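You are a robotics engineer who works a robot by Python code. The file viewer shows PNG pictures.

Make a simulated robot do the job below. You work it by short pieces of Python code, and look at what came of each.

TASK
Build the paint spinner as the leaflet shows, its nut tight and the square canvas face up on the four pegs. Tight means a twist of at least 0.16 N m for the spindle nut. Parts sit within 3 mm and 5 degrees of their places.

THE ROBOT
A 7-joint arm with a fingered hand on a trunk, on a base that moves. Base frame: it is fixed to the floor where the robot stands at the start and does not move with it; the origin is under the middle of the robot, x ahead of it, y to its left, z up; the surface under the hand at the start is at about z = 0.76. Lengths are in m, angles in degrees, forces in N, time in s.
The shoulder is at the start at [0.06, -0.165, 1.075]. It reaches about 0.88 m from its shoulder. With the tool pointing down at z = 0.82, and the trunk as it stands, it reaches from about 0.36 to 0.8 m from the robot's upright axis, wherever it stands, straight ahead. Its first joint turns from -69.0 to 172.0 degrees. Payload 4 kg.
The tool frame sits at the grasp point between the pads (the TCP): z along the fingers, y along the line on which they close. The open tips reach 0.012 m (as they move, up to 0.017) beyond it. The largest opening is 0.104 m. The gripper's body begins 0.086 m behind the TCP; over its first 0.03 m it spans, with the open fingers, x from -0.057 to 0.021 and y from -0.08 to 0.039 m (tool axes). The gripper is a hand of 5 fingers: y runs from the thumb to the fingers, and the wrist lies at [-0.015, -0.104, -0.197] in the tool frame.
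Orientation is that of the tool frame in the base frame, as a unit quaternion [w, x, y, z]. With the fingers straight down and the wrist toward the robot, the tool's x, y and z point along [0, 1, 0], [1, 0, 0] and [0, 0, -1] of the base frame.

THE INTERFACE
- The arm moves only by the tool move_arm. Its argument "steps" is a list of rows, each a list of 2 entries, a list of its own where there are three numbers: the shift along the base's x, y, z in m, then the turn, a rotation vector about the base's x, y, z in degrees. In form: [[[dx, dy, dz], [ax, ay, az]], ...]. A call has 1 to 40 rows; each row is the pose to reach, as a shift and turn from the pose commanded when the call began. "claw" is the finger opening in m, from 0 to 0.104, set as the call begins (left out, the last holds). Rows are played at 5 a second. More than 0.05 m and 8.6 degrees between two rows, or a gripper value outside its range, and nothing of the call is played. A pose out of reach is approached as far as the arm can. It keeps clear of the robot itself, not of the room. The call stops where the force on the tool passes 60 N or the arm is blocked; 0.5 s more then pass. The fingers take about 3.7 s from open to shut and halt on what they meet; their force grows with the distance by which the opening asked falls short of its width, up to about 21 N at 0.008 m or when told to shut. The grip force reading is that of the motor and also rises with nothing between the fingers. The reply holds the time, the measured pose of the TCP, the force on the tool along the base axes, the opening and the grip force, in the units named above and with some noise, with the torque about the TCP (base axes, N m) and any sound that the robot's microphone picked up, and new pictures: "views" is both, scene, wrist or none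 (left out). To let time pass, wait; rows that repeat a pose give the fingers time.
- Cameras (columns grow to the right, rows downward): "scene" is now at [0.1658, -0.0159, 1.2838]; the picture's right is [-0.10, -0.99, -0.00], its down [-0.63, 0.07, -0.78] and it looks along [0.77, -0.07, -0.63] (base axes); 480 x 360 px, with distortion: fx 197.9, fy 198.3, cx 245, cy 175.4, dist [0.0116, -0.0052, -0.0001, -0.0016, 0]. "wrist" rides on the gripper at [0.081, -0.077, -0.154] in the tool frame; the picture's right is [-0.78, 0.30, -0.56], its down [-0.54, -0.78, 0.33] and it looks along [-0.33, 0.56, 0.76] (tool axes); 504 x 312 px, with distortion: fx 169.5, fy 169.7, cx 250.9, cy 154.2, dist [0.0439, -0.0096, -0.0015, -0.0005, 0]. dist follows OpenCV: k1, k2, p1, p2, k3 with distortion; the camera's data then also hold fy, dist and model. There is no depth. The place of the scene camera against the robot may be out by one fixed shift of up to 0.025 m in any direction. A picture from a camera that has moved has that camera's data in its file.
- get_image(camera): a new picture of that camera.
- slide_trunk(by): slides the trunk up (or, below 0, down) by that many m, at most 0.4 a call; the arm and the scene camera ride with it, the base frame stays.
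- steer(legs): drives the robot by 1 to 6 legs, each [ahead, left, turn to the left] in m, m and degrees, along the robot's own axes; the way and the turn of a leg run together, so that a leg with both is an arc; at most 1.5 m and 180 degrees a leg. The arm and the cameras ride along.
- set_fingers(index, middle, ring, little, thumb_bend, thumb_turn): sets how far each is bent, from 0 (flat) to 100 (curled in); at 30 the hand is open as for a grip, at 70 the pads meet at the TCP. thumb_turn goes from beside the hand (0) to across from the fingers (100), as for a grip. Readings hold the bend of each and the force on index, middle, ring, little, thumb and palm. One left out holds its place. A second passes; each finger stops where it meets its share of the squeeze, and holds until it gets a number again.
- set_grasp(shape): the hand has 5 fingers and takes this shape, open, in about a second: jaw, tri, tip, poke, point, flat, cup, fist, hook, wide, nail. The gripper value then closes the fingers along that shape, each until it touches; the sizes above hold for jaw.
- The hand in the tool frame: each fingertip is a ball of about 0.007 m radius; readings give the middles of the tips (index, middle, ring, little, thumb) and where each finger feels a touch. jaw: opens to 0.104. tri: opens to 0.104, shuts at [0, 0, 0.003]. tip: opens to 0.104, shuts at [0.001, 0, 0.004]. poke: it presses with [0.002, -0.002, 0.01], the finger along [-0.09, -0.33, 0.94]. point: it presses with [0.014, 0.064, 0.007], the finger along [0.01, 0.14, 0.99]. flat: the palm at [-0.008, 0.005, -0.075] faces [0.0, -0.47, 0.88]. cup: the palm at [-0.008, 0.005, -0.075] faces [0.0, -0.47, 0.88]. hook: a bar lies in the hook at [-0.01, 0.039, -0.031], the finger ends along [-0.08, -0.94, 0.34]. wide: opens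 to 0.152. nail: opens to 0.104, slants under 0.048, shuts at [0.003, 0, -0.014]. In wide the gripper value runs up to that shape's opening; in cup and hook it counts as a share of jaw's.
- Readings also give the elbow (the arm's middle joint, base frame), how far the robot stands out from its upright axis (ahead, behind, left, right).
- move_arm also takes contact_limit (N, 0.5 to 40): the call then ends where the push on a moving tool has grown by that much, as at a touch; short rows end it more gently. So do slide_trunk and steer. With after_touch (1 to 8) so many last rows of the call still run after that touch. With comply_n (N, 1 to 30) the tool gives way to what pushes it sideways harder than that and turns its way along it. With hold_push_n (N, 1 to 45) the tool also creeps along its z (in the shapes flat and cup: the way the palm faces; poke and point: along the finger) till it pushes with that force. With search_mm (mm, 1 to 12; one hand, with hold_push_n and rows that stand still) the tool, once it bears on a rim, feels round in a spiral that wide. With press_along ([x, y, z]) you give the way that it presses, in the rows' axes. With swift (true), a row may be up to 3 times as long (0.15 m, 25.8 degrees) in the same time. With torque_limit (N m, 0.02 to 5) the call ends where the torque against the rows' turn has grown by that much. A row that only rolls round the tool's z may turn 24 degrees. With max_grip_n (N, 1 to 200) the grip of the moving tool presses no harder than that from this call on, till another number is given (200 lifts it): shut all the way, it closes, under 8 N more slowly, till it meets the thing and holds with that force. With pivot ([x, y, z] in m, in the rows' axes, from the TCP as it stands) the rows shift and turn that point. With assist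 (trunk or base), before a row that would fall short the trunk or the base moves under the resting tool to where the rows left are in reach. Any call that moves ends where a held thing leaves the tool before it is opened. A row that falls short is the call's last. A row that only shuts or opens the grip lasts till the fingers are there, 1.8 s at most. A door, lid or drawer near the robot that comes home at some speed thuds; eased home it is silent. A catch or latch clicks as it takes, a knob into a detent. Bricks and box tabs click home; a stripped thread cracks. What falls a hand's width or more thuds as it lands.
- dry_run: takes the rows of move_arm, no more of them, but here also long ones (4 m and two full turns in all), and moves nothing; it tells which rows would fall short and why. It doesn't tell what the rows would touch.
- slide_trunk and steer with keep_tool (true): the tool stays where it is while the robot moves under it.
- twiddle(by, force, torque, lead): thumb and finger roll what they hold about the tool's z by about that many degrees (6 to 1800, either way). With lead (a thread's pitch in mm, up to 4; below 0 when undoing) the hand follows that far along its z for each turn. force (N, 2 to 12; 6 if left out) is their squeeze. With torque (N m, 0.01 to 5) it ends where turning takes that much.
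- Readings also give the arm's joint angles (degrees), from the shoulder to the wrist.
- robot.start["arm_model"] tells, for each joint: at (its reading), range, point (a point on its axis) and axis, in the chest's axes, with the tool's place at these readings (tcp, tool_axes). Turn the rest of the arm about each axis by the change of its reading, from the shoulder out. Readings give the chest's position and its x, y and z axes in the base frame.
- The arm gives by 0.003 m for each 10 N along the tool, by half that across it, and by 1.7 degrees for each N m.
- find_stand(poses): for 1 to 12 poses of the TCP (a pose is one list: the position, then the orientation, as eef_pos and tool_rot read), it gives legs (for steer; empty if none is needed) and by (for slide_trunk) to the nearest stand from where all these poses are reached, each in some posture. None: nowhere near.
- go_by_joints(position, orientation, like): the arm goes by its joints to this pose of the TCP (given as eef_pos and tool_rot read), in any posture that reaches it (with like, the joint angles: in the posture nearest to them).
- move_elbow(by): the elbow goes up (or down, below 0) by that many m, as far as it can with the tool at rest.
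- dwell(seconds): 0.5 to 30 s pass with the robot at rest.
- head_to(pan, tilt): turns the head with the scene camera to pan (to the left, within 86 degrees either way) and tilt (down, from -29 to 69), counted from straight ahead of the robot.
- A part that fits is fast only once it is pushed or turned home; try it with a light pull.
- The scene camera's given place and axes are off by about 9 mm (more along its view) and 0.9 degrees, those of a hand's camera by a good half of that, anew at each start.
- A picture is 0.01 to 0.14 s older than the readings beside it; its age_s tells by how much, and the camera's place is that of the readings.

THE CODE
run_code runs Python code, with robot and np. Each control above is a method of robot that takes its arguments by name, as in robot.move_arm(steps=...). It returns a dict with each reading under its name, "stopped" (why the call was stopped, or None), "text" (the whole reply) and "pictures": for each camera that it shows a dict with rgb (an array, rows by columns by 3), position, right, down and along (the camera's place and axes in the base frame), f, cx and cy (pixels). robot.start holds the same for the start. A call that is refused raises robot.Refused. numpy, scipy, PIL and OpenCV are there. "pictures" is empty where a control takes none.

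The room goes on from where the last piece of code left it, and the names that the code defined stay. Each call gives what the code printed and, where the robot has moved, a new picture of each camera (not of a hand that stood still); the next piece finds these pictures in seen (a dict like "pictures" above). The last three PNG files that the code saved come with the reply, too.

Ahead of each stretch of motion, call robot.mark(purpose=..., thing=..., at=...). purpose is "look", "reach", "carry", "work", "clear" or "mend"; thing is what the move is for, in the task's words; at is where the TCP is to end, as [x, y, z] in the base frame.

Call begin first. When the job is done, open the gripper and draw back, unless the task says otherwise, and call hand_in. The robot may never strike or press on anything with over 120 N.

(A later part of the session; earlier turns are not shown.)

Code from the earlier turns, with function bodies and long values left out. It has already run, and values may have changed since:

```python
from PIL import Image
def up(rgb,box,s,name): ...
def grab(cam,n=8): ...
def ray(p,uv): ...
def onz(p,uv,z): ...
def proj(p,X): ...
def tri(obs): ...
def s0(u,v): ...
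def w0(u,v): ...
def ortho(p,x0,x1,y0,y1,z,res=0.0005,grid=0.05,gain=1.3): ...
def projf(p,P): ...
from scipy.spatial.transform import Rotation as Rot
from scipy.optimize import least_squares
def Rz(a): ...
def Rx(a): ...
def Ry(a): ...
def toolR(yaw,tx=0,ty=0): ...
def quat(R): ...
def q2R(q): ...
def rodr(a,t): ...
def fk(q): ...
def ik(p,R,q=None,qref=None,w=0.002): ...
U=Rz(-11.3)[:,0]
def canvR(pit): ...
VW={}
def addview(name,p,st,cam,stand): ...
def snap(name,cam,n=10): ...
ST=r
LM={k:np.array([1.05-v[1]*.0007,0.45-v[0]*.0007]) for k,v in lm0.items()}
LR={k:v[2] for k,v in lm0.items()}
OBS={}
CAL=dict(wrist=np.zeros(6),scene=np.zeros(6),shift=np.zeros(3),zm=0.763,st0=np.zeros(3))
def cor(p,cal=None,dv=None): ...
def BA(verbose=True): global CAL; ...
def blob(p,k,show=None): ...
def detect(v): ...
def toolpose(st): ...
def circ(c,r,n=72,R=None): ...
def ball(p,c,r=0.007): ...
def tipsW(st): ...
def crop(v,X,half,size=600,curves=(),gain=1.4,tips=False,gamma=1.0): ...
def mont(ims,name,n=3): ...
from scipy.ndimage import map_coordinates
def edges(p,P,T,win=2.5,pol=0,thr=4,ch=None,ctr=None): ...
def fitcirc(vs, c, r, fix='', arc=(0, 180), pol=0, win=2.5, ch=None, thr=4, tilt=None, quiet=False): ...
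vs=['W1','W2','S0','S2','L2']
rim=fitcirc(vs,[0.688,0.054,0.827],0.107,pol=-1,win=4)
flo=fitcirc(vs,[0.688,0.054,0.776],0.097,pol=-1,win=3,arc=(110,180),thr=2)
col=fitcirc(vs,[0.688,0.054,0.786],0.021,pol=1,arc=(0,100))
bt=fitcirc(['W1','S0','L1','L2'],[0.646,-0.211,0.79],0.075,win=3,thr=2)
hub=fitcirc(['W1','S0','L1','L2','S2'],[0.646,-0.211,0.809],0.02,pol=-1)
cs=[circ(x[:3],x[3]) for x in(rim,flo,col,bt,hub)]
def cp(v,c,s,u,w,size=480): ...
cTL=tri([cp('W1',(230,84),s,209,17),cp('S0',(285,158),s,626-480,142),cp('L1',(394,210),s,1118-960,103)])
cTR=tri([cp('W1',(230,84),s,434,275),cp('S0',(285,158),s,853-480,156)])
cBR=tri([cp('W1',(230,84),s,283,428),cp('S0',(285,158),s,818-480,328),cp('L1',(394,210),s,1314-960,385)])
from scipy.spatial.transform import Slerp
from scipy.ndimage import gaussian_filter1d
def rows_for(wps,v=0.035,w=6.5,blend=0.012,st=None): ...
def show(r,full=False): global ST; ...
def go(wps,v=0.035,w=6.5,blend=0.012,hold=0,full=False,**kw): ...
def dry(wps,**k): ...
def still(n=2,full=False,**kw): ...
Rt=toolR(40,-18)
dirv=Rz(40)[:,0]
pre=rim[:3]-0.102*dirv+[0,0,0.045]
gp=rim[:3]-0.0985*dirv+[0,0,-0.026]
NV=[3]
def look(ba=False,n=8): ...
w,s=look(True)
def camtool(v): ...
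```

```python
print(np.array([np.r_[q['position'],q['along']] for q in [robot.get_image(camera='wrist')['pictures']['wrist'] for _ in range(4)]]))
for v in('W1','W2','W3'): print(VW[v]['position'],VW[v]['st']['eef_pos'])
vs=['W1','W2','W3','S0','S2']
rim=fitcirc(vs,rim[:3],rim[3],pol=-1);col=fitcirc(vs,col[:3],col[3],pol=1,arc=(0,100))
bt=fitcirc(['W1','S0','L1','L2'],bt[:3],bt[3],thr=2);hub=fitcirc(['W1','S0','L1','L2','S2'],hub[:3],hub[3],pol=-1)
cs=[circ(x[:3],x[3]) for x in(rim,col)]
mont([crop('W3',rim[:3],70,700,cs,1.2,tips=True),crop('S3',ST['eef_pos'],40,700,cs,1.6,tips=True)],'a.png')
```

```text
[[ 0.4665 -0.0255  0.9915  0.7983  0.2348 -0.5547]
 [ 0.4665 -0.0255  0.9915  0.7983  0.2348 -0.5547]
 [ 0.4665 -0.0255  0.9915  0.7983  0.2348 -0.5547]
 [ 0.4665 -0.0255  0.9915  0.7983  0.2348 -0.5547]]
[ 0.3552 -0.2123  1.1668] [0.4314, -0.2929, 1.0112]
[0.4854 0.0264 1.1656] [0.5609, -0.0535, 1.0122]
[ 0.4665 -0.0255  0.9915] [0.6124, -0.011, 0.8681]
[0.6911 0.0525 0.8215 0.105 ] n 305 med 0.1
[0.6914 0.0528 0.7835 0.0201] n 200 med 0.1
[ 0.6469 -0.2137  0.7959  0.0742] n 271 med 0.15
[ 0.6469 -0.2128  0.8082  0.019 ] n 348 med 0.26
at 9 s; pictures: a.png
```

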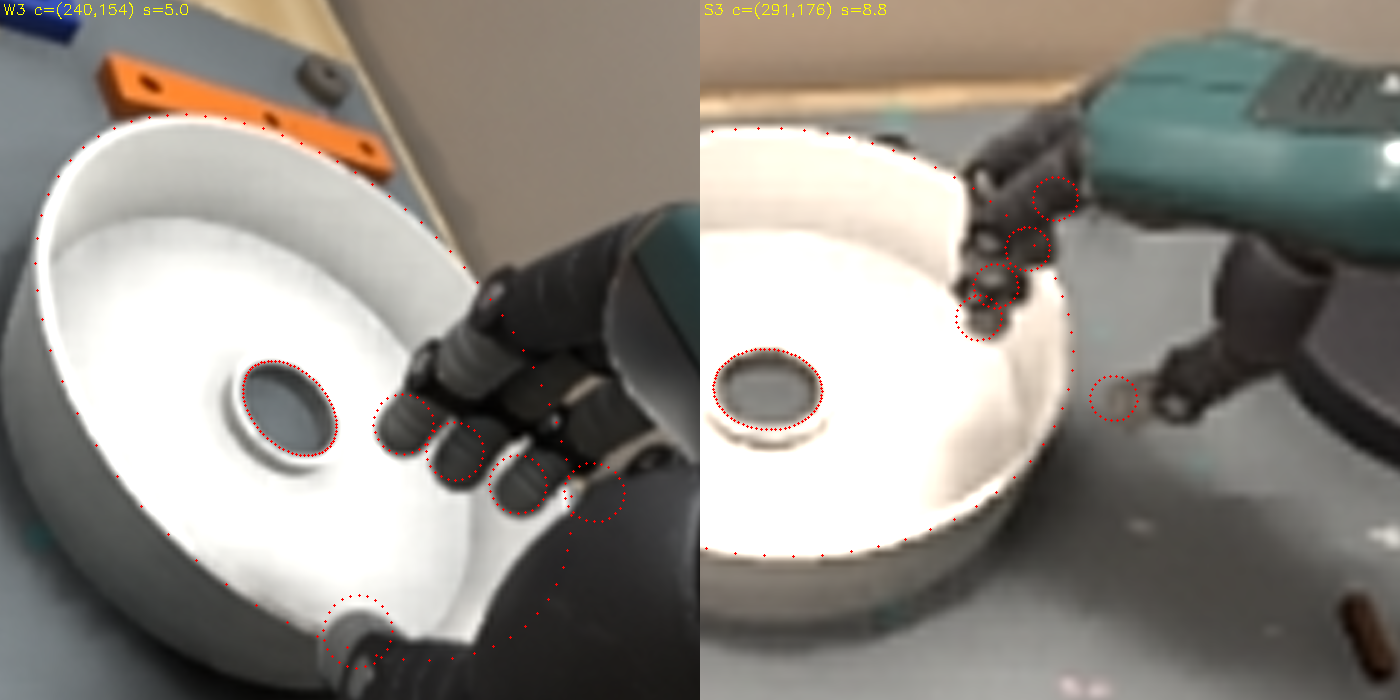

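```python
CT=np.array([0.0812,-0.0768,-0.1543]);CR=Rot.from_matrix([camtool(v)[1] for v in('W1','W2','W3')]).mean().as_matrix()
def tp(p):
    p=VW[p] if isinstance(p,str) else p
    R=Rot.from_matrix(np.stack([p['right'],p['down'],p['along']],1)).as_matrix()@CR.T
    return p['position']-R@CT,R
def here(): return tp(robot.get_image(camera='wrist')['pictures']['wrist'])
def toolpose(st):
    if 'tp' in st: return st['tp']
    return np.array(st['eef_pos']),q2R(st['tool_rot'])
LOG=[]
def show(r,full=False):
    global ST
    ST=r;r['tp']=here();LOG.append((r['tp'],r['eef_pos'],r['tool_rot']))
    skip=() if full else('time_s','shape','elbow','trunk travel','robot x','stands out','chest','head pan','tool_rot','bend','fingertips','joints allow')
    print('TP',r['tp'][0],' | '.join(l for l in r['text'].split('\n') if not l.startswith(skip)))
ST['tp']=here()
gp=rim[:3]-0.0990*dirv+[0,0,-0.026]
go([(gp,Rt)],v=0.018,claw=0.028)
still(2,claw=0.0,full=True)
w,s=look()
mont([crop(w,ST['eef_pos'],70,700,cs,1.2,tips=True),crop(s,ST['eef_pos'],50,700,cs,1.6,tips=True)],'a.png')
```

```text
TP [ 0.6164 -0.0111  0.7947] eef_pos: [0.6174, -0.0105, 0.7938] | wrist_force: [-0.9, 0.3, -0.2] | torque: [0.01, 0.0, 0.01] | width: 0.0255 | grip_force: 0.2 | finger forces: [0.1, 0.0, 0.0, 0.1, 0.1, 0.0] | joint angles: [12.2, 81.2, -28.8, 114.9, 94.6, -25.9, -23.9]
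TP [ 0.6175 -0.0122  0.7955] time_s: 12.7 | eef_pos: [0.6172, -0.0105, 0.7937] | tool_rot: [0.067, 0.417, 0.895, 0.142] | wrist_force: [-0.6, -0.1, -0.4] | mean force: [0.62, 0.6, 0.4] | torque: [-0.01, 0.02, 0.05] | width: 0.0006 | grip_force: 21.3 | shape: jaw | bend: [70.0, 71.0, 68.0, 63.0, 69.0, 100.0] | finger forces: [11.9, 5.0, 1.3, 0.1, 17.4, 0.1] | fingertips: [[0.0019, 0.0051, 0.0033], [-0.0116, 0.0047, 0.0028], [-0.0283, 0.0118, -0.0012], [-0.0416, 0.0195, -0.0122], [-0.0009, -0.0074, 0.002]] | touch: [[0.0023, 0.0009, 0.0028], [-0.01, 0.0006, 0.0037], [-0.0289, 0.0058, -0.0012], -, [-0.0008, -0.0017, 0.003]] | joint angles: [11.9, 81.3, -28.7, 115.0, 94.8, -25.5, -24.4] | elbow: [0.2186, -0.2599, 1.0194] | joints allow a turn about the tool's z of: [0.0, -170.0] | trunk travel left (down, up): [-0.57, 0.34] | robot x, y, heading: [0.1338, 0.2404, 0.1] | stands out: [0.541, 0.24, 0.24, 0.574] | chest position: [0.133, 0.2367, 1.0739] | chest axes: [[1.0, -0.0013, -0.0014], [0.0013, 1.0, 0.0036], [0.0014, -0.0036, 1.0]] | head pan, tilt: [-15.0, 44.9]
views 4 [5, 6]
at 13 s; pictures: scene, wrist, a.png
```

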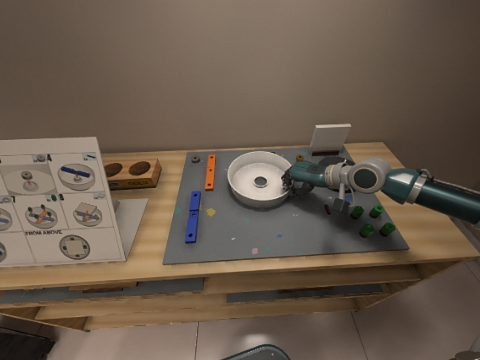

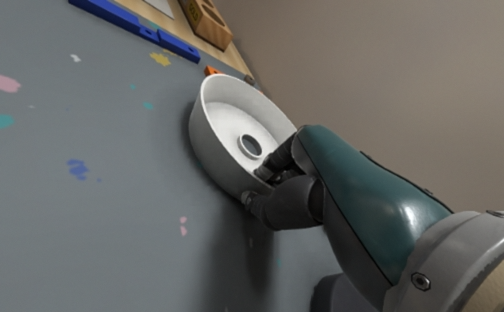

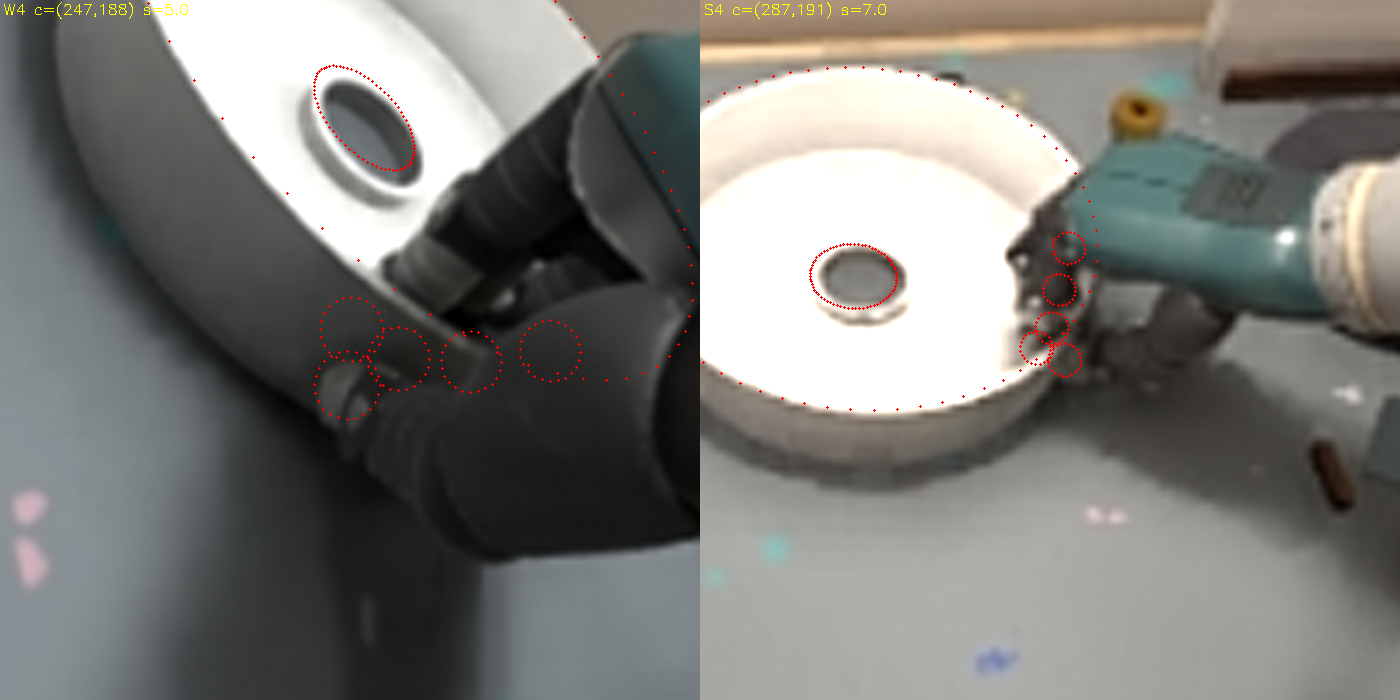

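```python
robot.mark(purpose="carry", thing="tub", at=(gp+hub[:3]-np.r_[rim[:2],hub[2]]+[0,0,0.024]).tolist())
go([(ST['tp'][0]+[0,0,0.06],None),(ST['tp'][0]+[-0.01,-0.015,0.11],None)],v=0.018)
w,s=look()
d=tp(w)[0]-tp('W4')[0]
cs=[circ(x[:3]+d,x[3]) for x in(rim,col)]
mont([crop(w,rim[:3]+d,80,700,cs,1.2,tips=True),crop(s,rim[:3]+d,55,700,cs,1.4,tips=True)],'a.png')
```

```text
TP [ 0.6082 -0.0264  0.9052] eef_pos: [0.6072, -0.0261, 0.9055] | wrist_force: [-0.2, 0.2, -2.0] | torque: [-0.1, 0.16, 0.02] | width: 0.0 | grip_force: 21.3 | finger forces: [14.8, 3.9, 0.5, 0.4, 19.6, 0.0] | touch: [[0.003, 0.002, 0.0027], [-0.0112, 0.0006, 0.0026], [-0.0279, 0.0033, -0.0021], [-0.0454, 0.0099, -0.014], [-0.0018, -0.0022, 0.0021]] | joint angles: [17.2, 95.2, -22.7, 119.3, 111.8, -30.2, -25.2]
views 5 [10, 9]
at 15 s; pictures: scene, wrist, a.png
```

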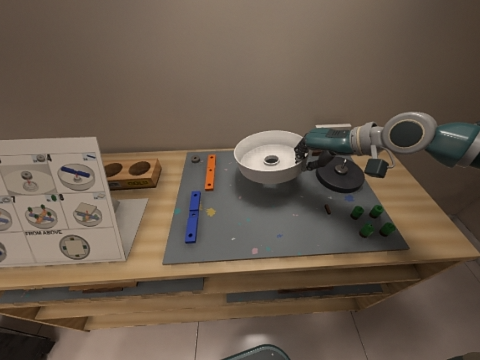

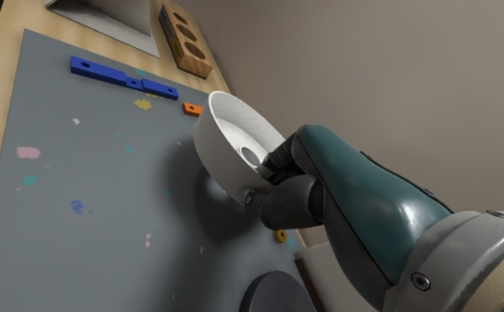

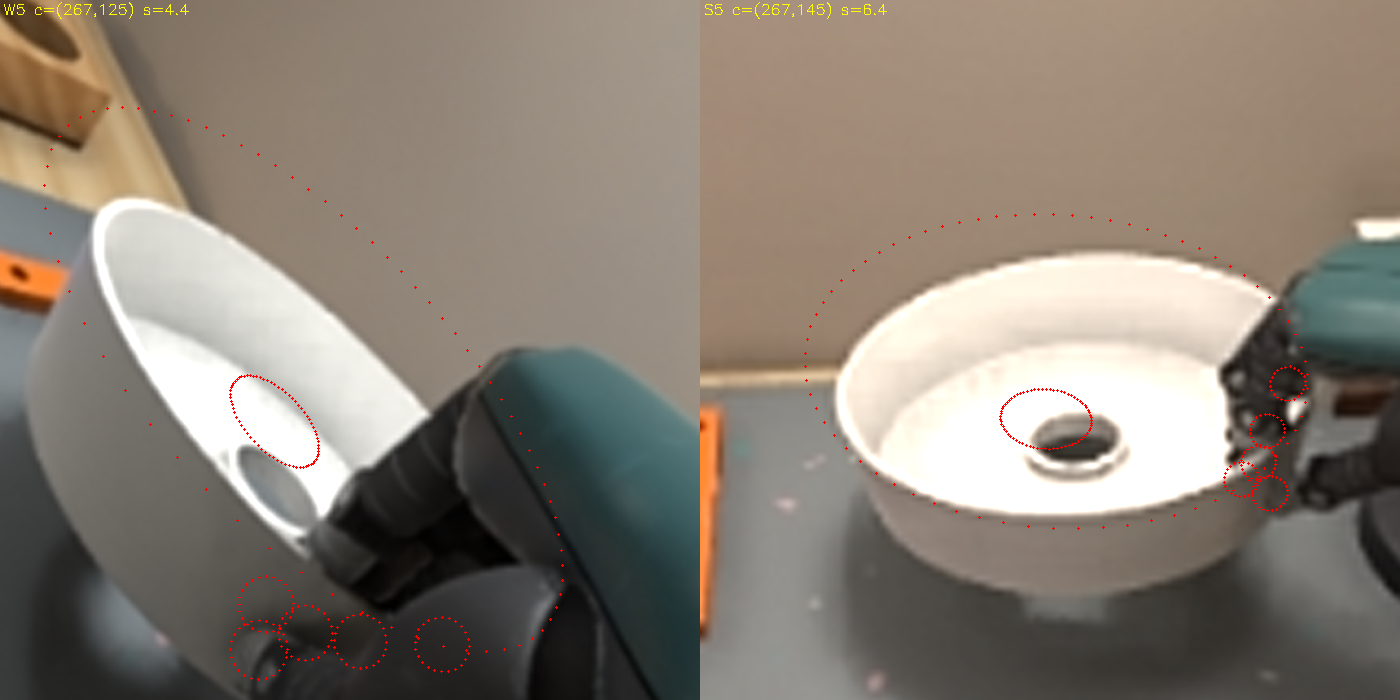

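```python
BA(False)
def initcirc(pts,c,r):
    def f(x):
        P=circ(x[:3],r,720,Rot.from_rotvec([x[3],x[4],0]).as_matrix())
        return [np.linalg.norm(projf(p,P)-uv,axis=1).min() for p,uv in pts]
    return least_squares(f,np.r_[c,0.01,0.01],diff_step=1e-3,x_scale=0.01).x
pts=[cp('W5',(267,125),700/160,u,v,700) for u,v in[(93,235),(130,198),(300,290),(425,410),(200,440),(130,340)]]+[cp('S5',(267,145),700/110,u-700,v,700) for u,v in[(836,395),(1090,254),(1260,293),(1060,520),(900,480),(920,298),(1200,500)]]
x=initcirc(pts,rim[:3]+d-[0,0,.02],0.105);print(x)
tr=fitcirc([w,s],x[:3],0.105,fix='r',pol=-1,tilt=x[3:]);Rtub=Rot.from_rotvec([tr[4],tr[5],0]).as_matrix();print(np.degrees(tr[4:]))
hc=tr[:3]-0.038*Rtub[:,2];print(hc)
cs=[circ(tr[:3],.105,72,Rtub),circ(hc,.0205,36,Rtub)]
mont([crop(w,rim[:3]+d,80,700,cs,1.2),crop(s,rim[:3]+d,55,700,cs,1.4)],'a.png')
hub=fitcirc(['W1','S0','L1','L2','S2','S5'],hub[:3],hub[3],pol=-1)
t0,Rc=ST['tp'];tb_t=Rc.T@(tr[:3]-0.05*Rtub[:,2]-t0)
Rn=Rtub.T@Rc
tgt=np.r_[hub[:2],CAL['zm']+0.10]-Rn@tb_t;print(tgt,tb_t)
dry([(tgt+[-0.02,0,0],Rn),(tgt-[0,0,0.076],Rn)])
```

```text
{'wrist': array([ 0.0009, -0.0044,  0.0027, -0.0003,  0.0076, -0.0023]), 'scene': array([-0.007 , -0.008 ,  0.009 , -0.0263,  0.0035,  0.0082]), 'shift': array([-0.0108, -0.0018, -0.0088]), 'zm': np.float64(0.7729400679016624), 'st0': array([-0.0003,  0.0007, -0.0004])}
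sd wrist [0.0032 0.0013 0.0021 0.0032 0.0027 0.003 ] zm 0.0033831269539545913 lm [0.0012 0.0017 0.0012 0.0018]
[ 0.6913  0.0253  0.9145 -0.082   0.1685]
[ 0.692   0.0255  0.9146  0.105  -0.0848  0.1602] n 110 med 0.11
[-4.8606  9.1782]
[0.686  0.0223 0.8772]
[ 0.6492 -0.2115  0.8092  0.019 ] n 417 med 0.25
[ 0.5683 -0.2618  0.896 ] [-0.0118  0.0723  0.0652]
every row is in reach
fingertips at the last pose, as now bent (base frame): [[0.571, -0.256, 0.819], [0.578, -0.268, 0.82], [0.59, -0.278, 0.825], [0.599, -0.29, 0.84], [0.563, -0.266, 0.815]]
at 15 s; pictures: scene, wrist, a.png
```

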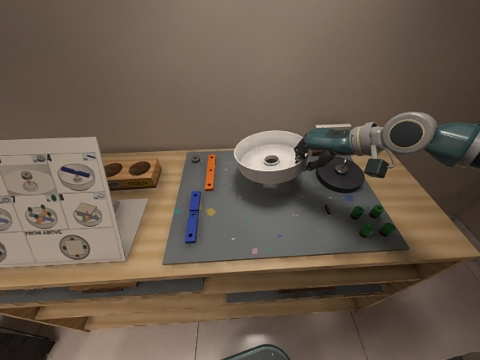

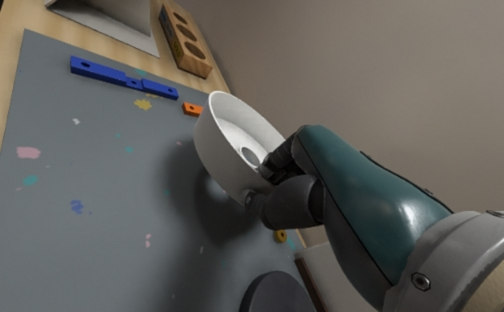

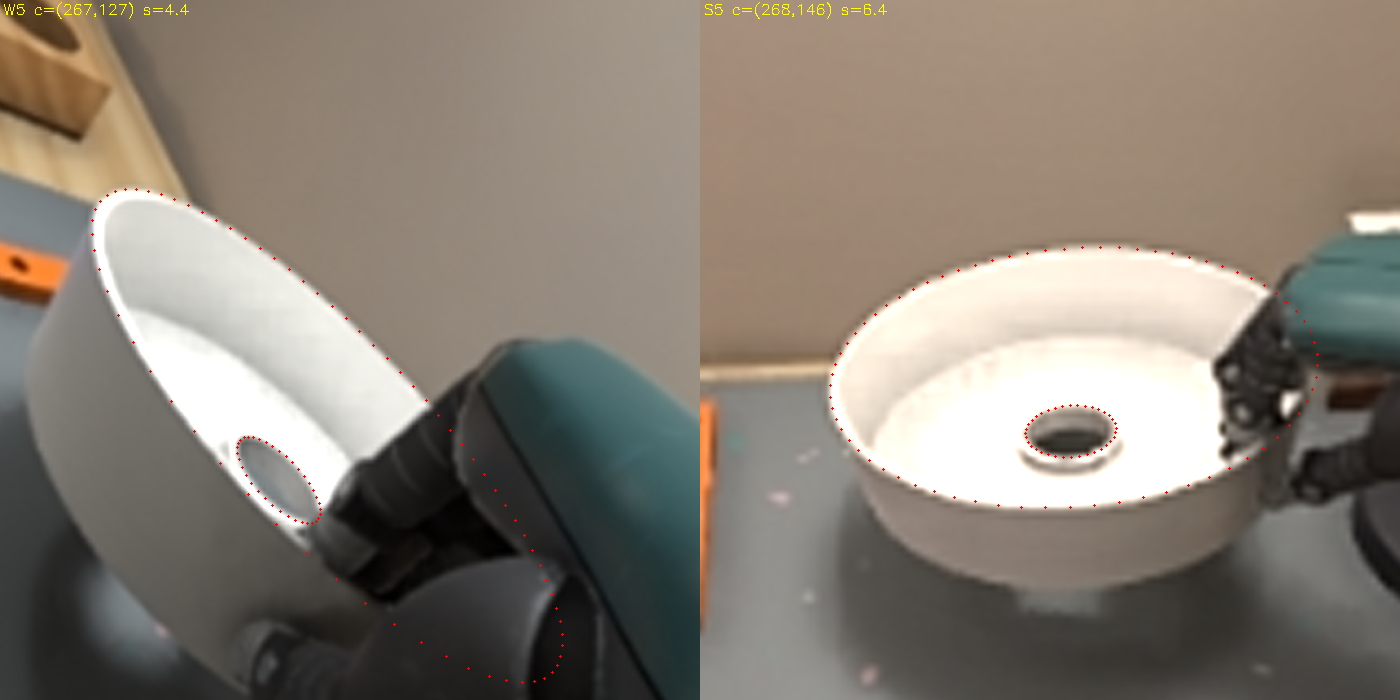

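```python
mid=np.array([0.56,-0.12,0.902])
go([(mid,Rn),(tgt+[-0.003,0,-0.004],Rn)],v=0.028,blend=0.03)
w,s=look()
def tubfit(w,s):
    t,Rc=tp(w);n=Rc@tub_n;c=t+Rc@tb_t+0.05*n
    tr=fitcirc([w,s],c,0.105,fix='r',pol=-1,tilt=(-n[1],n[0]),win=4);R=Rot.from_rotvec([tr[4],tr[5],0]).as_matrix()
    b=tr[:3]-0.05*R[:,2];print('tilt',np.degrees(tr[4:]),'bottom',b,'off',b-hub[:3])
    cs=[circ(tr[:3],.105,72,R),circ(b+.012*R[:,2],.0205,36,R),circ(hub[:3]+[0,0,.038],.004,10)]
    mont([crop(w,b,80,700,cs,1.2),crop(s,b,50,700,cs,1.4)],'a.png');return b,R
tub_n=Rc.T@Rtub[:,2]
b,Rtub=tubfit(w,s)
```

```text
TP [ 0.5637 -0.2615  0.891 ] eef_pos: [0.5636, -0.2624, 0.8925] | wrist_force: [-0.9, 0.5, -1.1] | torque: [-0.11, 0.14, 0.04] | width: 0.0 | grip_force: 21.4 | finger forces: [14.3, 3.3, 1.4, 1.0, 20.0, 0.1] | touch: [[0.006, 0.0022, 0.0026], [-0.0108, -0.0001, 0.0019], [-0.028, 0.0041, -0.0027], [-0.0442, 0.0121, -0.0146], [0.0, -0.0031, 0.0037]] | joint angles: [83.0, 102.5, -94.3, 83.8, 160.0, -56.3, -89.4]
views 6 [9, 12]
[ 0.6446 -0.2058  0.9179  0.105  -0.0132 -0.0258] n 110 med 0.13
tilt [-0.7538 -1.4755] bottom [ 0.6459 -0.2065  0.8679] off [-0.0033  0.005   0.0587]
at 18 s; pictures: scene, wrist, a.png
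```

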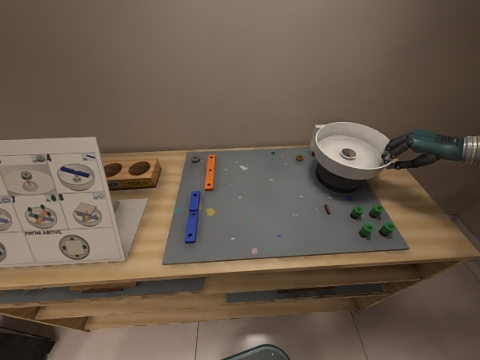

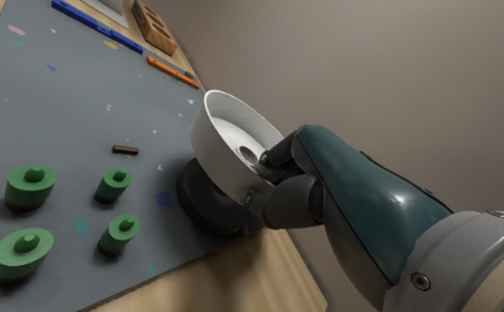

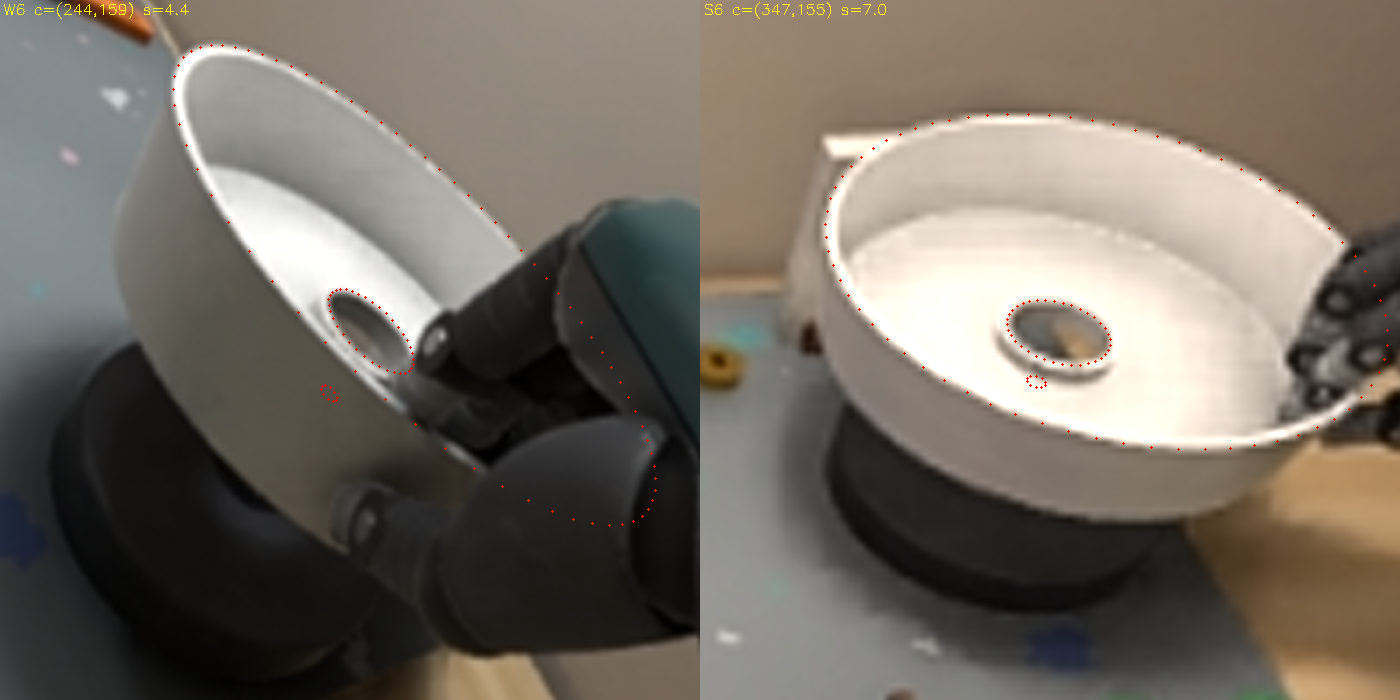

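```python
BA(False)
hub=fitcirc(['W1','S0','L1','L2','S2','S5'],hub[:3],hub[3],pol=-1)
b,Rtub=tubfit(w,s)
t0,Rc=ST['tp'];tb_t=Rc.T@(b-t0);tub_n=Rc.T@Rtub[:,2];Rn=Rtub.T@Rc
tg=np.r_[hub[:2],hub[2]+0.006]-Rn@tb_t
go([(tg+[0,0,.03],Rn),(tg,Rn)],v=0.014)
w,s=look()
b,Rtub=tubfit(w,s)
Image.fromarray(ortho(cor(w),0.40,0.95,-0.30,0.35,CAL['zm'],0.0005)).save('b.png')
Image.fromarray(ortho(cor(s),0.40,0.95,-0.30,0.35,CAL['zm'],0.0005)).save('c.png')
```

```text
{'wrist': array([-0.0007, -0.0038,  0.0045, -0.0001,  0.0067, -0.001 ]), 'scene': array([-0.007 , -0.0079,  0.0092, -0.0266,  0.0038,  0.0092]), 'shift': array([-0.011 , -0.0004, -0.0103]), 'zm': np.float64(0.7699917142523034), 'st0': array([-0.0006,  0.0001, -0.    ])}
sd wrist [0.0027 0.0012 0.002  0.0023 0.0021 0.0018] zm 0.0027188325032822007 lm [0.001  0.0016 0.001  0.0017]
[ 0.6494 -0.211   0.8064  0.0191] n 417 med 0.25
[ 0.6443 -0.2047  0.9165  0.105  -0.0119 -0.0237] n 109 med 0.13
tilt [-0.684  -1.3575] bottom [ 0.6455 -0.2053  0.8665] off [-0.0039  0.0057  0.0601]
TP [ 0.5695 -0.2672  0.8377] eef_pos: [0.5687, -0.2689, 0.8387] | wrist_force: [-0.1, -0.1, -1.7] | torque: [-0.11, 0.14, -0.01] | width: 0.0 | grip_force: 21.0 | finger forces: [15.7, 2.3, 1.1, 2.7, 21.4, 0.1] | touch: [[0.0066, 0.0018, 0.0033], [-0.0099, -0.0018, 0.0022], [-0.0277, 0.0023, -0.0038], [-0.0442, 0.0084, -0.0127], [-0.001, -0.0027, 0.0043]] | joint angles: [93.3, 98.8, -111.3, 78.5, 163.8, -55.8, -96.3]
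views 7 [8, 12]
[ 0.6512 -0.2148  0.8644  0.105   0.0267 -0.0203] n 108 med 0.12
tilt [ 1.5315 -1.1645] bottom [ 0.6522 -0.2135  0.8145] off [ 0.0028 -0.0025  0.0081]
at 19 s; pictures: scene, wrist, a.png, b.png, c.png
```

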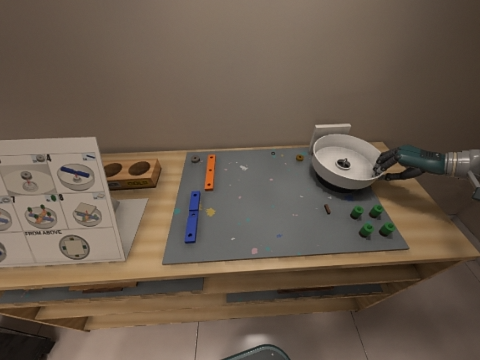

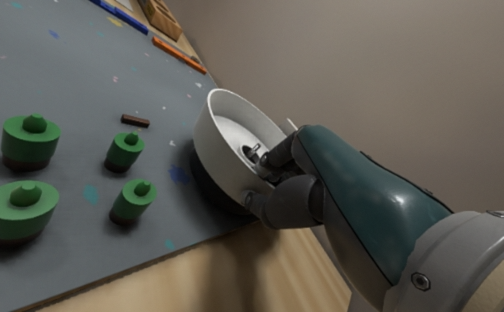

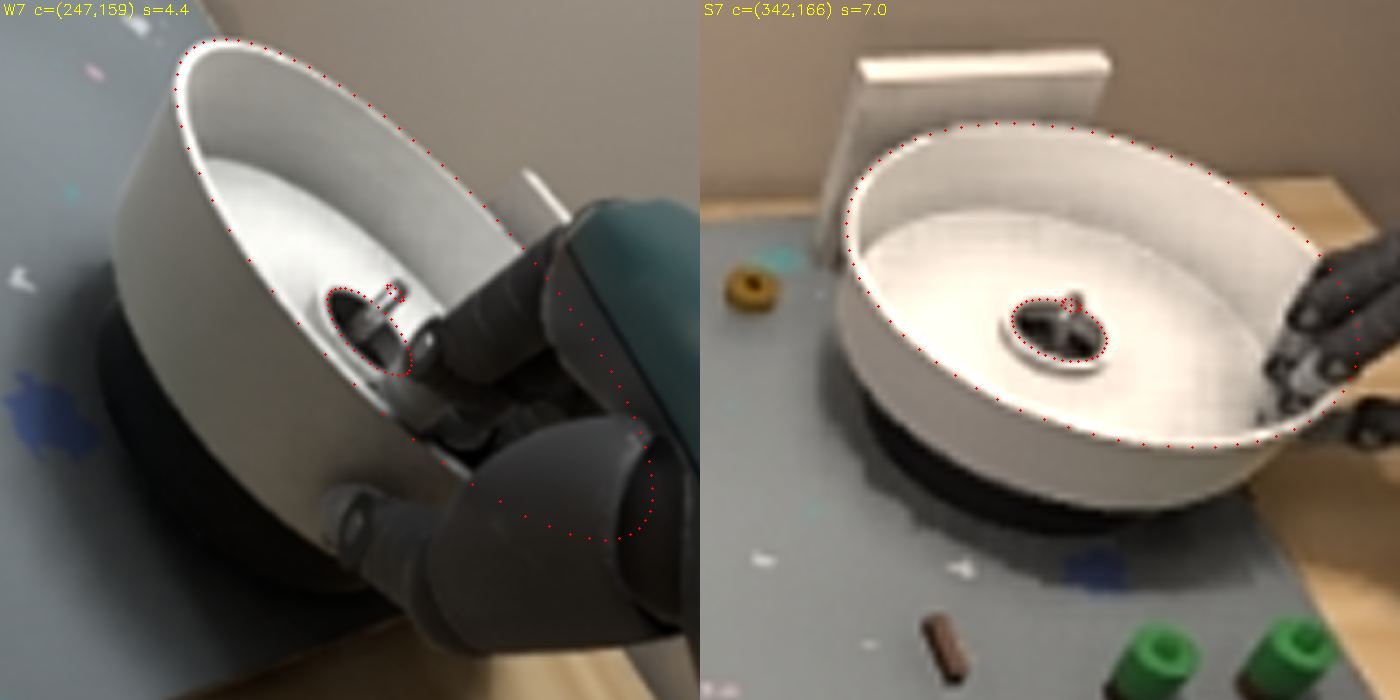

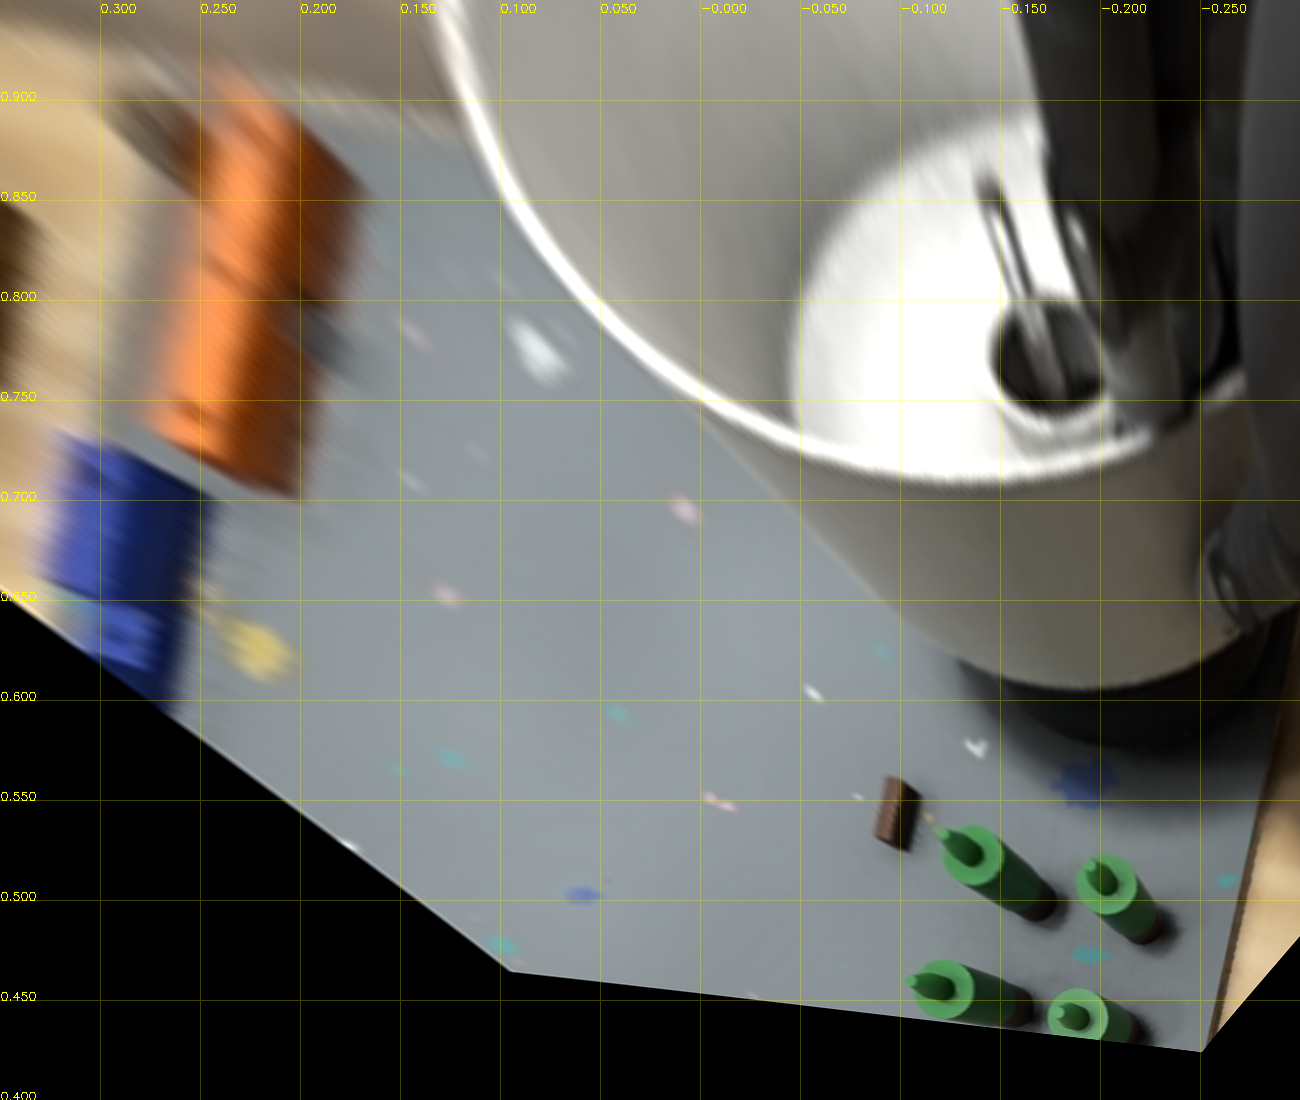

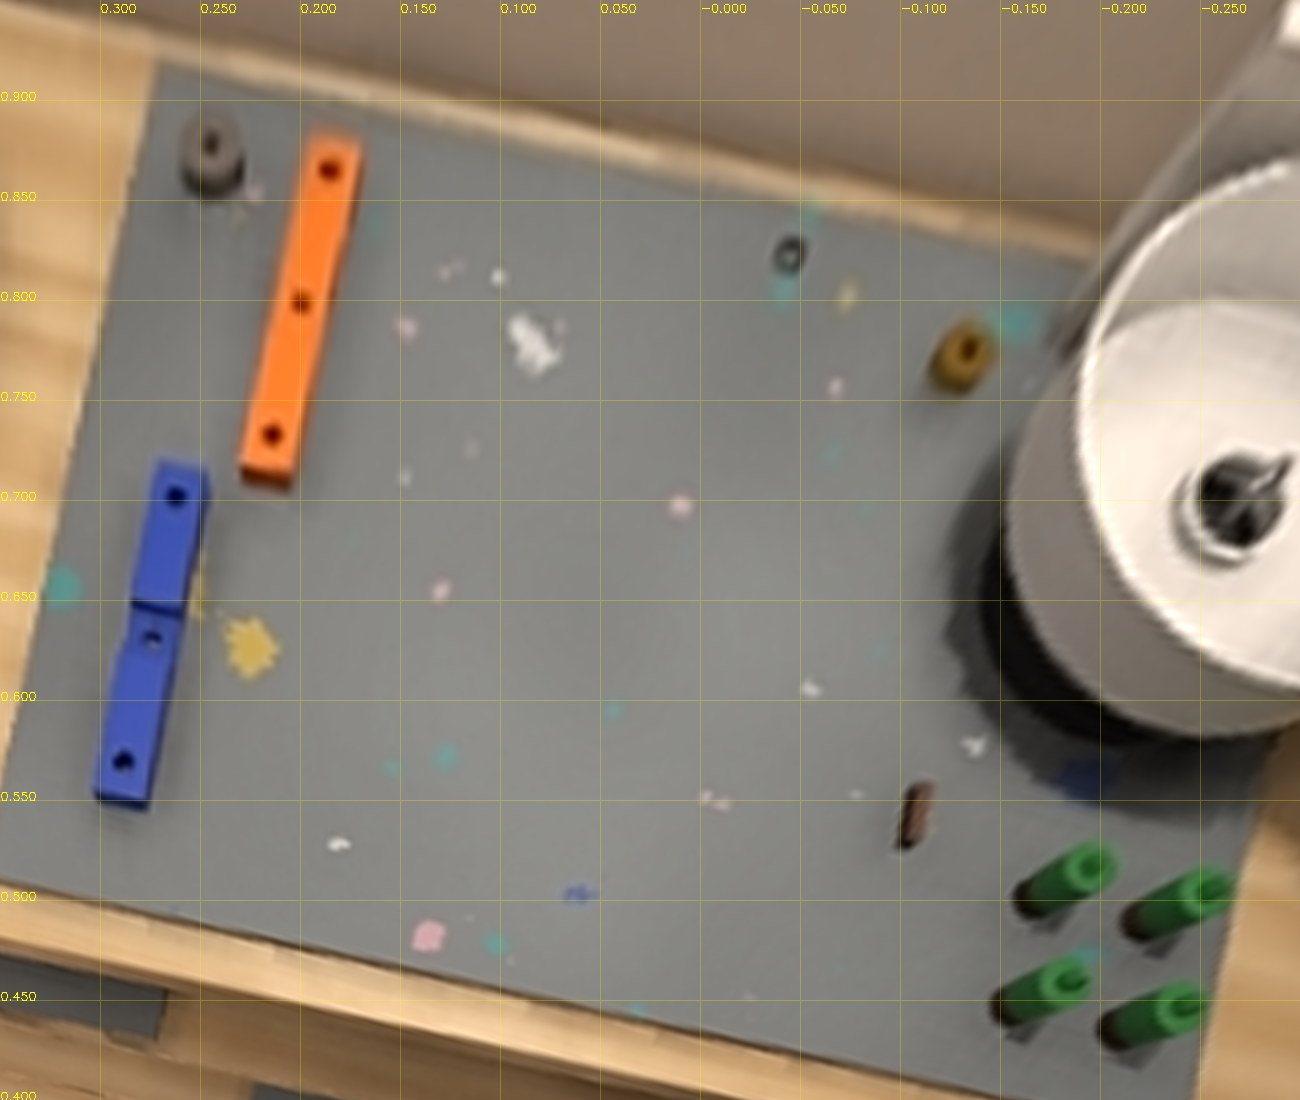

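```python
for k,v in dict(pink5=(680,505,.007),pink6=(440,591,.007),white4=(533,343,.019),pink7=(406,327,.006),white5=(498,276,.005),white6=(405,478,.005),teal10=(614,711,.006),teal11=(833,455,.006)).items():
    LM[k]=np.array([0.95-v[1]*.0005,0.35-v[0]*.0005]);LR[k]=v[2]
WASH=LM.pop('wash')
for k in list(OBS):
    if k[1]=='wash': OBS.pop(k)
for v in VW: detect(v)
BA(True)
hub=fitcirc(['W1','S0','L1','L2','S2','S5'],hub[:3],hub[3],pol=-1)
b,Rtub=tubfit(w,s)
t0,Rc=ST['tp'];dxy=np.r_[hub[:2]-b[:2],0];print(dxy)
go([(t0+dxy+[0,0,-0.004],None),(t0+dxy+[0,0,-0.022],None)],v=0.004,blend=0.001,contact_limit=4)
w,s=look()
b,Rtub=tubfit(w,s)
```

```text
L1 9 rms 0.06 dv [-0.   0.  -0.1] [0.02 0.   0.01] []
L2 9 rms 0.05 dv [-0.  0. -0.] [0.03 0.04 0.01] []
S0 10 rms 0.1 dv [0.  0.2 0. ] [ 0.06 -0.02 -0.01] []
S2 10 rms 0.09 dv [ 0.  -0.1 -0. ] [-0.01  0.01 -0.01] []
S3 7 rms 0.08 dv [-0.  -0.   0.1] [-0.03  0.    0.01] []
S4 6 rms 0.05 dv [-0. -0.  0.] [-0.02  0.   -0.01] []
S5 11 rms 0.07 dv [-0. -0.  0.] [-0.02  0.01  0.02] []
S6 18 rms 0.07 dv [ 0. -0. -0.] [-0.01  0.   -0.01] []
S7 18 rms 0.07 dv [ 0. -0.  0.] [-0.01  0.01 -0.  ] []
W1 9 rms 0.07 dv [ 0.  -0.2 -0. ] [-0.07  0.01  0.02] []
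W2 12 rms 0.07 dv [0.  0.2 0.2] [ 0.08 -0.03 -0.05] []
W3 8 rms 0.07 dv [ 1.  -0.5 -0.6] [-0.14 -0.12 -0.08] []
W4 6 rms 0.08 dv [-0.5  0.6 -0.3] [ 0.08  0.07 -0.03] []
W5 12 rms 0.05 dv [-0.5 -0.2 -0. ] [-0.06  0.09  0.05] []
W6 17 rms 0.05 dv [0.2 0.4 0.3] [ 0.03 -0.03  0.08] []
W7 15 rms 0.08 dv [-0.1 -0.2  0.4] [ 0.04 -0.02  0.  ] []
{'wrist': array([-0.0009, -0.0042,  0.0052, -0.0004,  0.0056, -0.0005]), 'scene': array([-0.0071, -0.0081,  0.0094, -0.0279,  0.0044,  0.0092]), 'shift': array([-0.0103,  0.0004, -0.0103]), 'zm': np.float64(0.7694618111680525), 'st0': array([-0.0006,  0.0001,  0.0004])}
sd wrist [0.0027 0.0011 0.0019 0.0017 0.0017 0.0014] zm 0.0026194699358088975 lm [0.001  0.0016 0.001  0.0017]
[ 0.6496 -0.2103  0.8059  0.019 ] n 417 med 0.25
[ 0.6515 -0.2142  0.8644  0.105   0.0282 -0.0185] n 108 med 0.1
tilt [ 1.6137 -1.06  ] bottom [ 0.6525 -0.2128  0.8145] off [ 0.0029 -0.0024  0.0086]
[-0.0029  0.0024  0.    ]
TP [ 0.5649 -0.2647  0.82  ] eef_pos: [0.5649, -0.2651, 0.8209] | wrist_force: [-1.4, 1.0, -0.4] | torque: [-0.05, 0.08, 0.1] | width: 0.0 | grip_force: 20.6 | finger forces: [10.9, 2.6, 1.6, 2.3, 18.3, 0.1] | touch: [[0.005, 0.002, 0.0026], [-0.0093, -0.0006, 0.002], [-0.0293, 0.003, -0.0022], [-0.0431, 0.0075, -0.0135], [-0.0016, -0.0025, 0.0025]] | joint angles: [104.9, 99.3, -123.6, 78.2, 163.1, -55.5, -97.8] | stopped in row 8: the force on the tool changed by as much as was asked; the commanded pose now lies on the row's line, as far along as the tool got
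views 8 [13, 18]
[ 0.6493 -0.2132  0.8466  0.105   0.0297 -0.0148] n 108 med 0.09
tilt [ 1.7011 -0.8506] bottom [ 0.65   -0.2117  0.7966] off [ 0.0004 -0.0014 -0.0093]
at 21 s; pictures: scene, wrist, a.png
```

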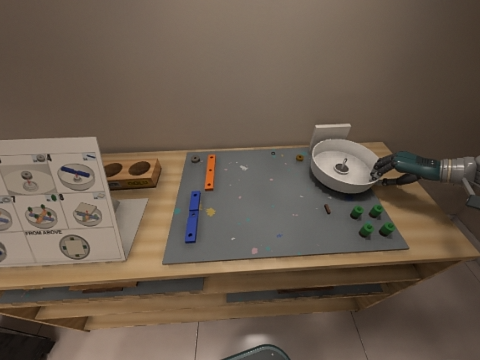

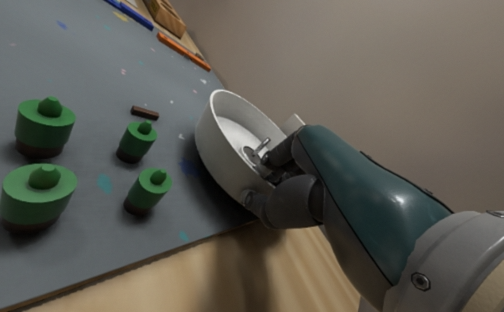

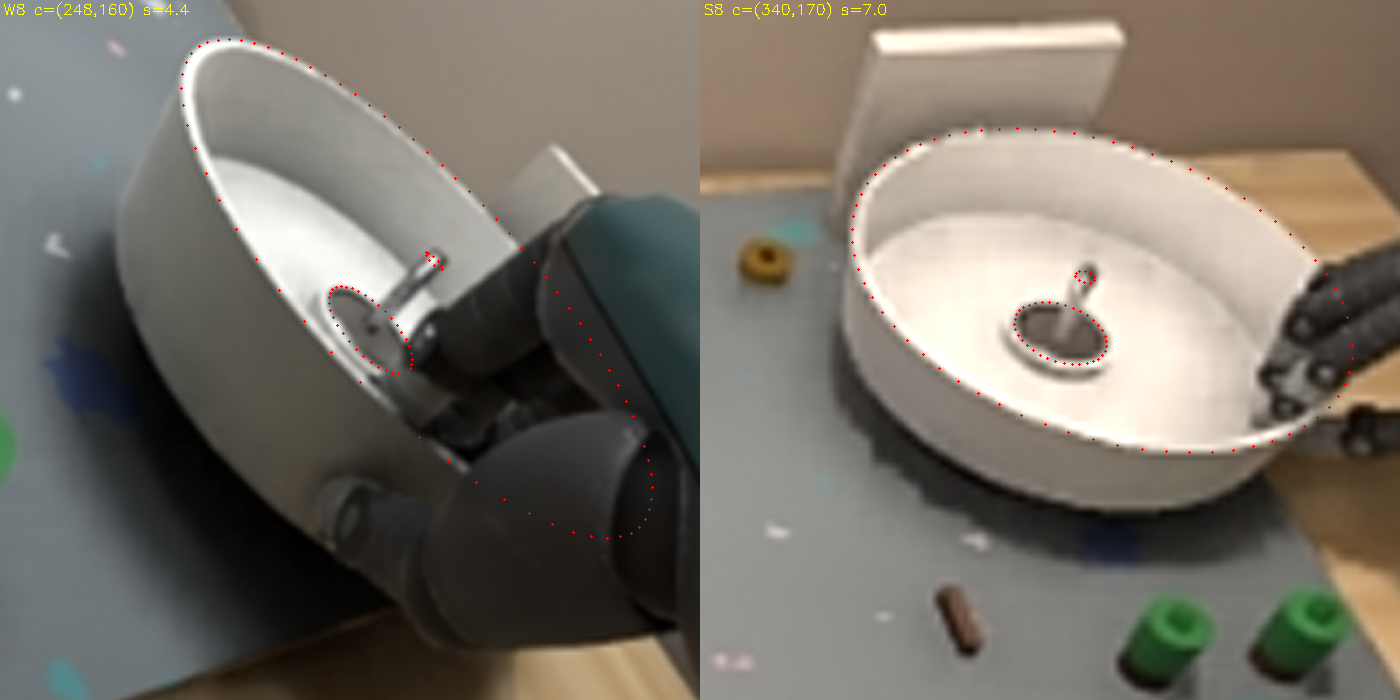

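```python
robot.mark(purpose="clear", thing="tub", at=(ST['tp'][0]+[0,0,0.07]).tolist())
still(1,claw=0.028)
w,s=look()
rim=fitcirc([w,s],np.r_[hub[:2],0.8435],0.105,fix='r',pol=-1,tilt=(0,0),win=4)
print('wall foot',onz(cor('S0'),[(330+385/6-.5,80+1090/6-.5),(330+705/6-.5,80+1125/6-.5)],0.0)@Rz(-11.3))
X=tri([(cor('S0'),np.array([330+757/6-.5,80+1070/6-.5])),(cor('W1'),np.array([200+383/4-.5,100+607/4-.5]))]);print(X,X[0]@Rz(-11.3))
print('table back',onz(cor('W1'),[(745/5,0),(1370/5,670/5)],CAL['zm']-.003)@Rz(-11.3))
zm=CAL['zm']
sp=fitcirc(['W2','W3','S2','S0','S7'],[0.865,0.244,zm+.011],0.016,arc=(80,180),thr=2)
cs=[circ(sp[:3],sp[3],24),circ(np.r_[sp[:2],zm],sp[3],24),circ(sp[:3],.0042,12)]
mont([crop(v,sp[:3],12,480,cs,2) for v in('W2','W3','W5','S7','S0','W6')],'a.png')
```

```text
TP [ 0.5649 -0.2662  0.8212] eef_pos: [0.5648, -0.2654, 0.821] | wrist_force: [0.2, -0.5, 0.9] | mean force: [-0.38, 0.55, 0.0] | torque: [-0.01, -0.04, 0.01] | width: 0.0286 | grip_force: 0.1 | finger forces: [0.0, 0.0, 0.1, 0.1, 0.1, 0.0] | joint angles: [104.9, 99.5, -123.6, 78.3, 163.3, -55.4, -98.0]
views 9 [11, 18]
[ 0.6506 -0.212   0.8447  0.105   0.0022 -0.0032] n 112 med 0.15
wall foot [[ 0.8643 -0.8761  0.    ]
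 [ 0.8531 -1.1947  0.    ]]
(array([ 0.6204, -1.3496,  0.0813]), [array([-0.98, -0.01]), array([0.48, 0.42])]) [ 0.8729 -1.2019  0.0813]
table back [[ 0.8601  0.2511  0.7665]
 [ 0.8571 -0.2823  0.7665]]
[0.8635 0.2441 0.7824 0.0157] n 159 med 0.15
at 23 s; pictures: scene, wrist, a.png
```

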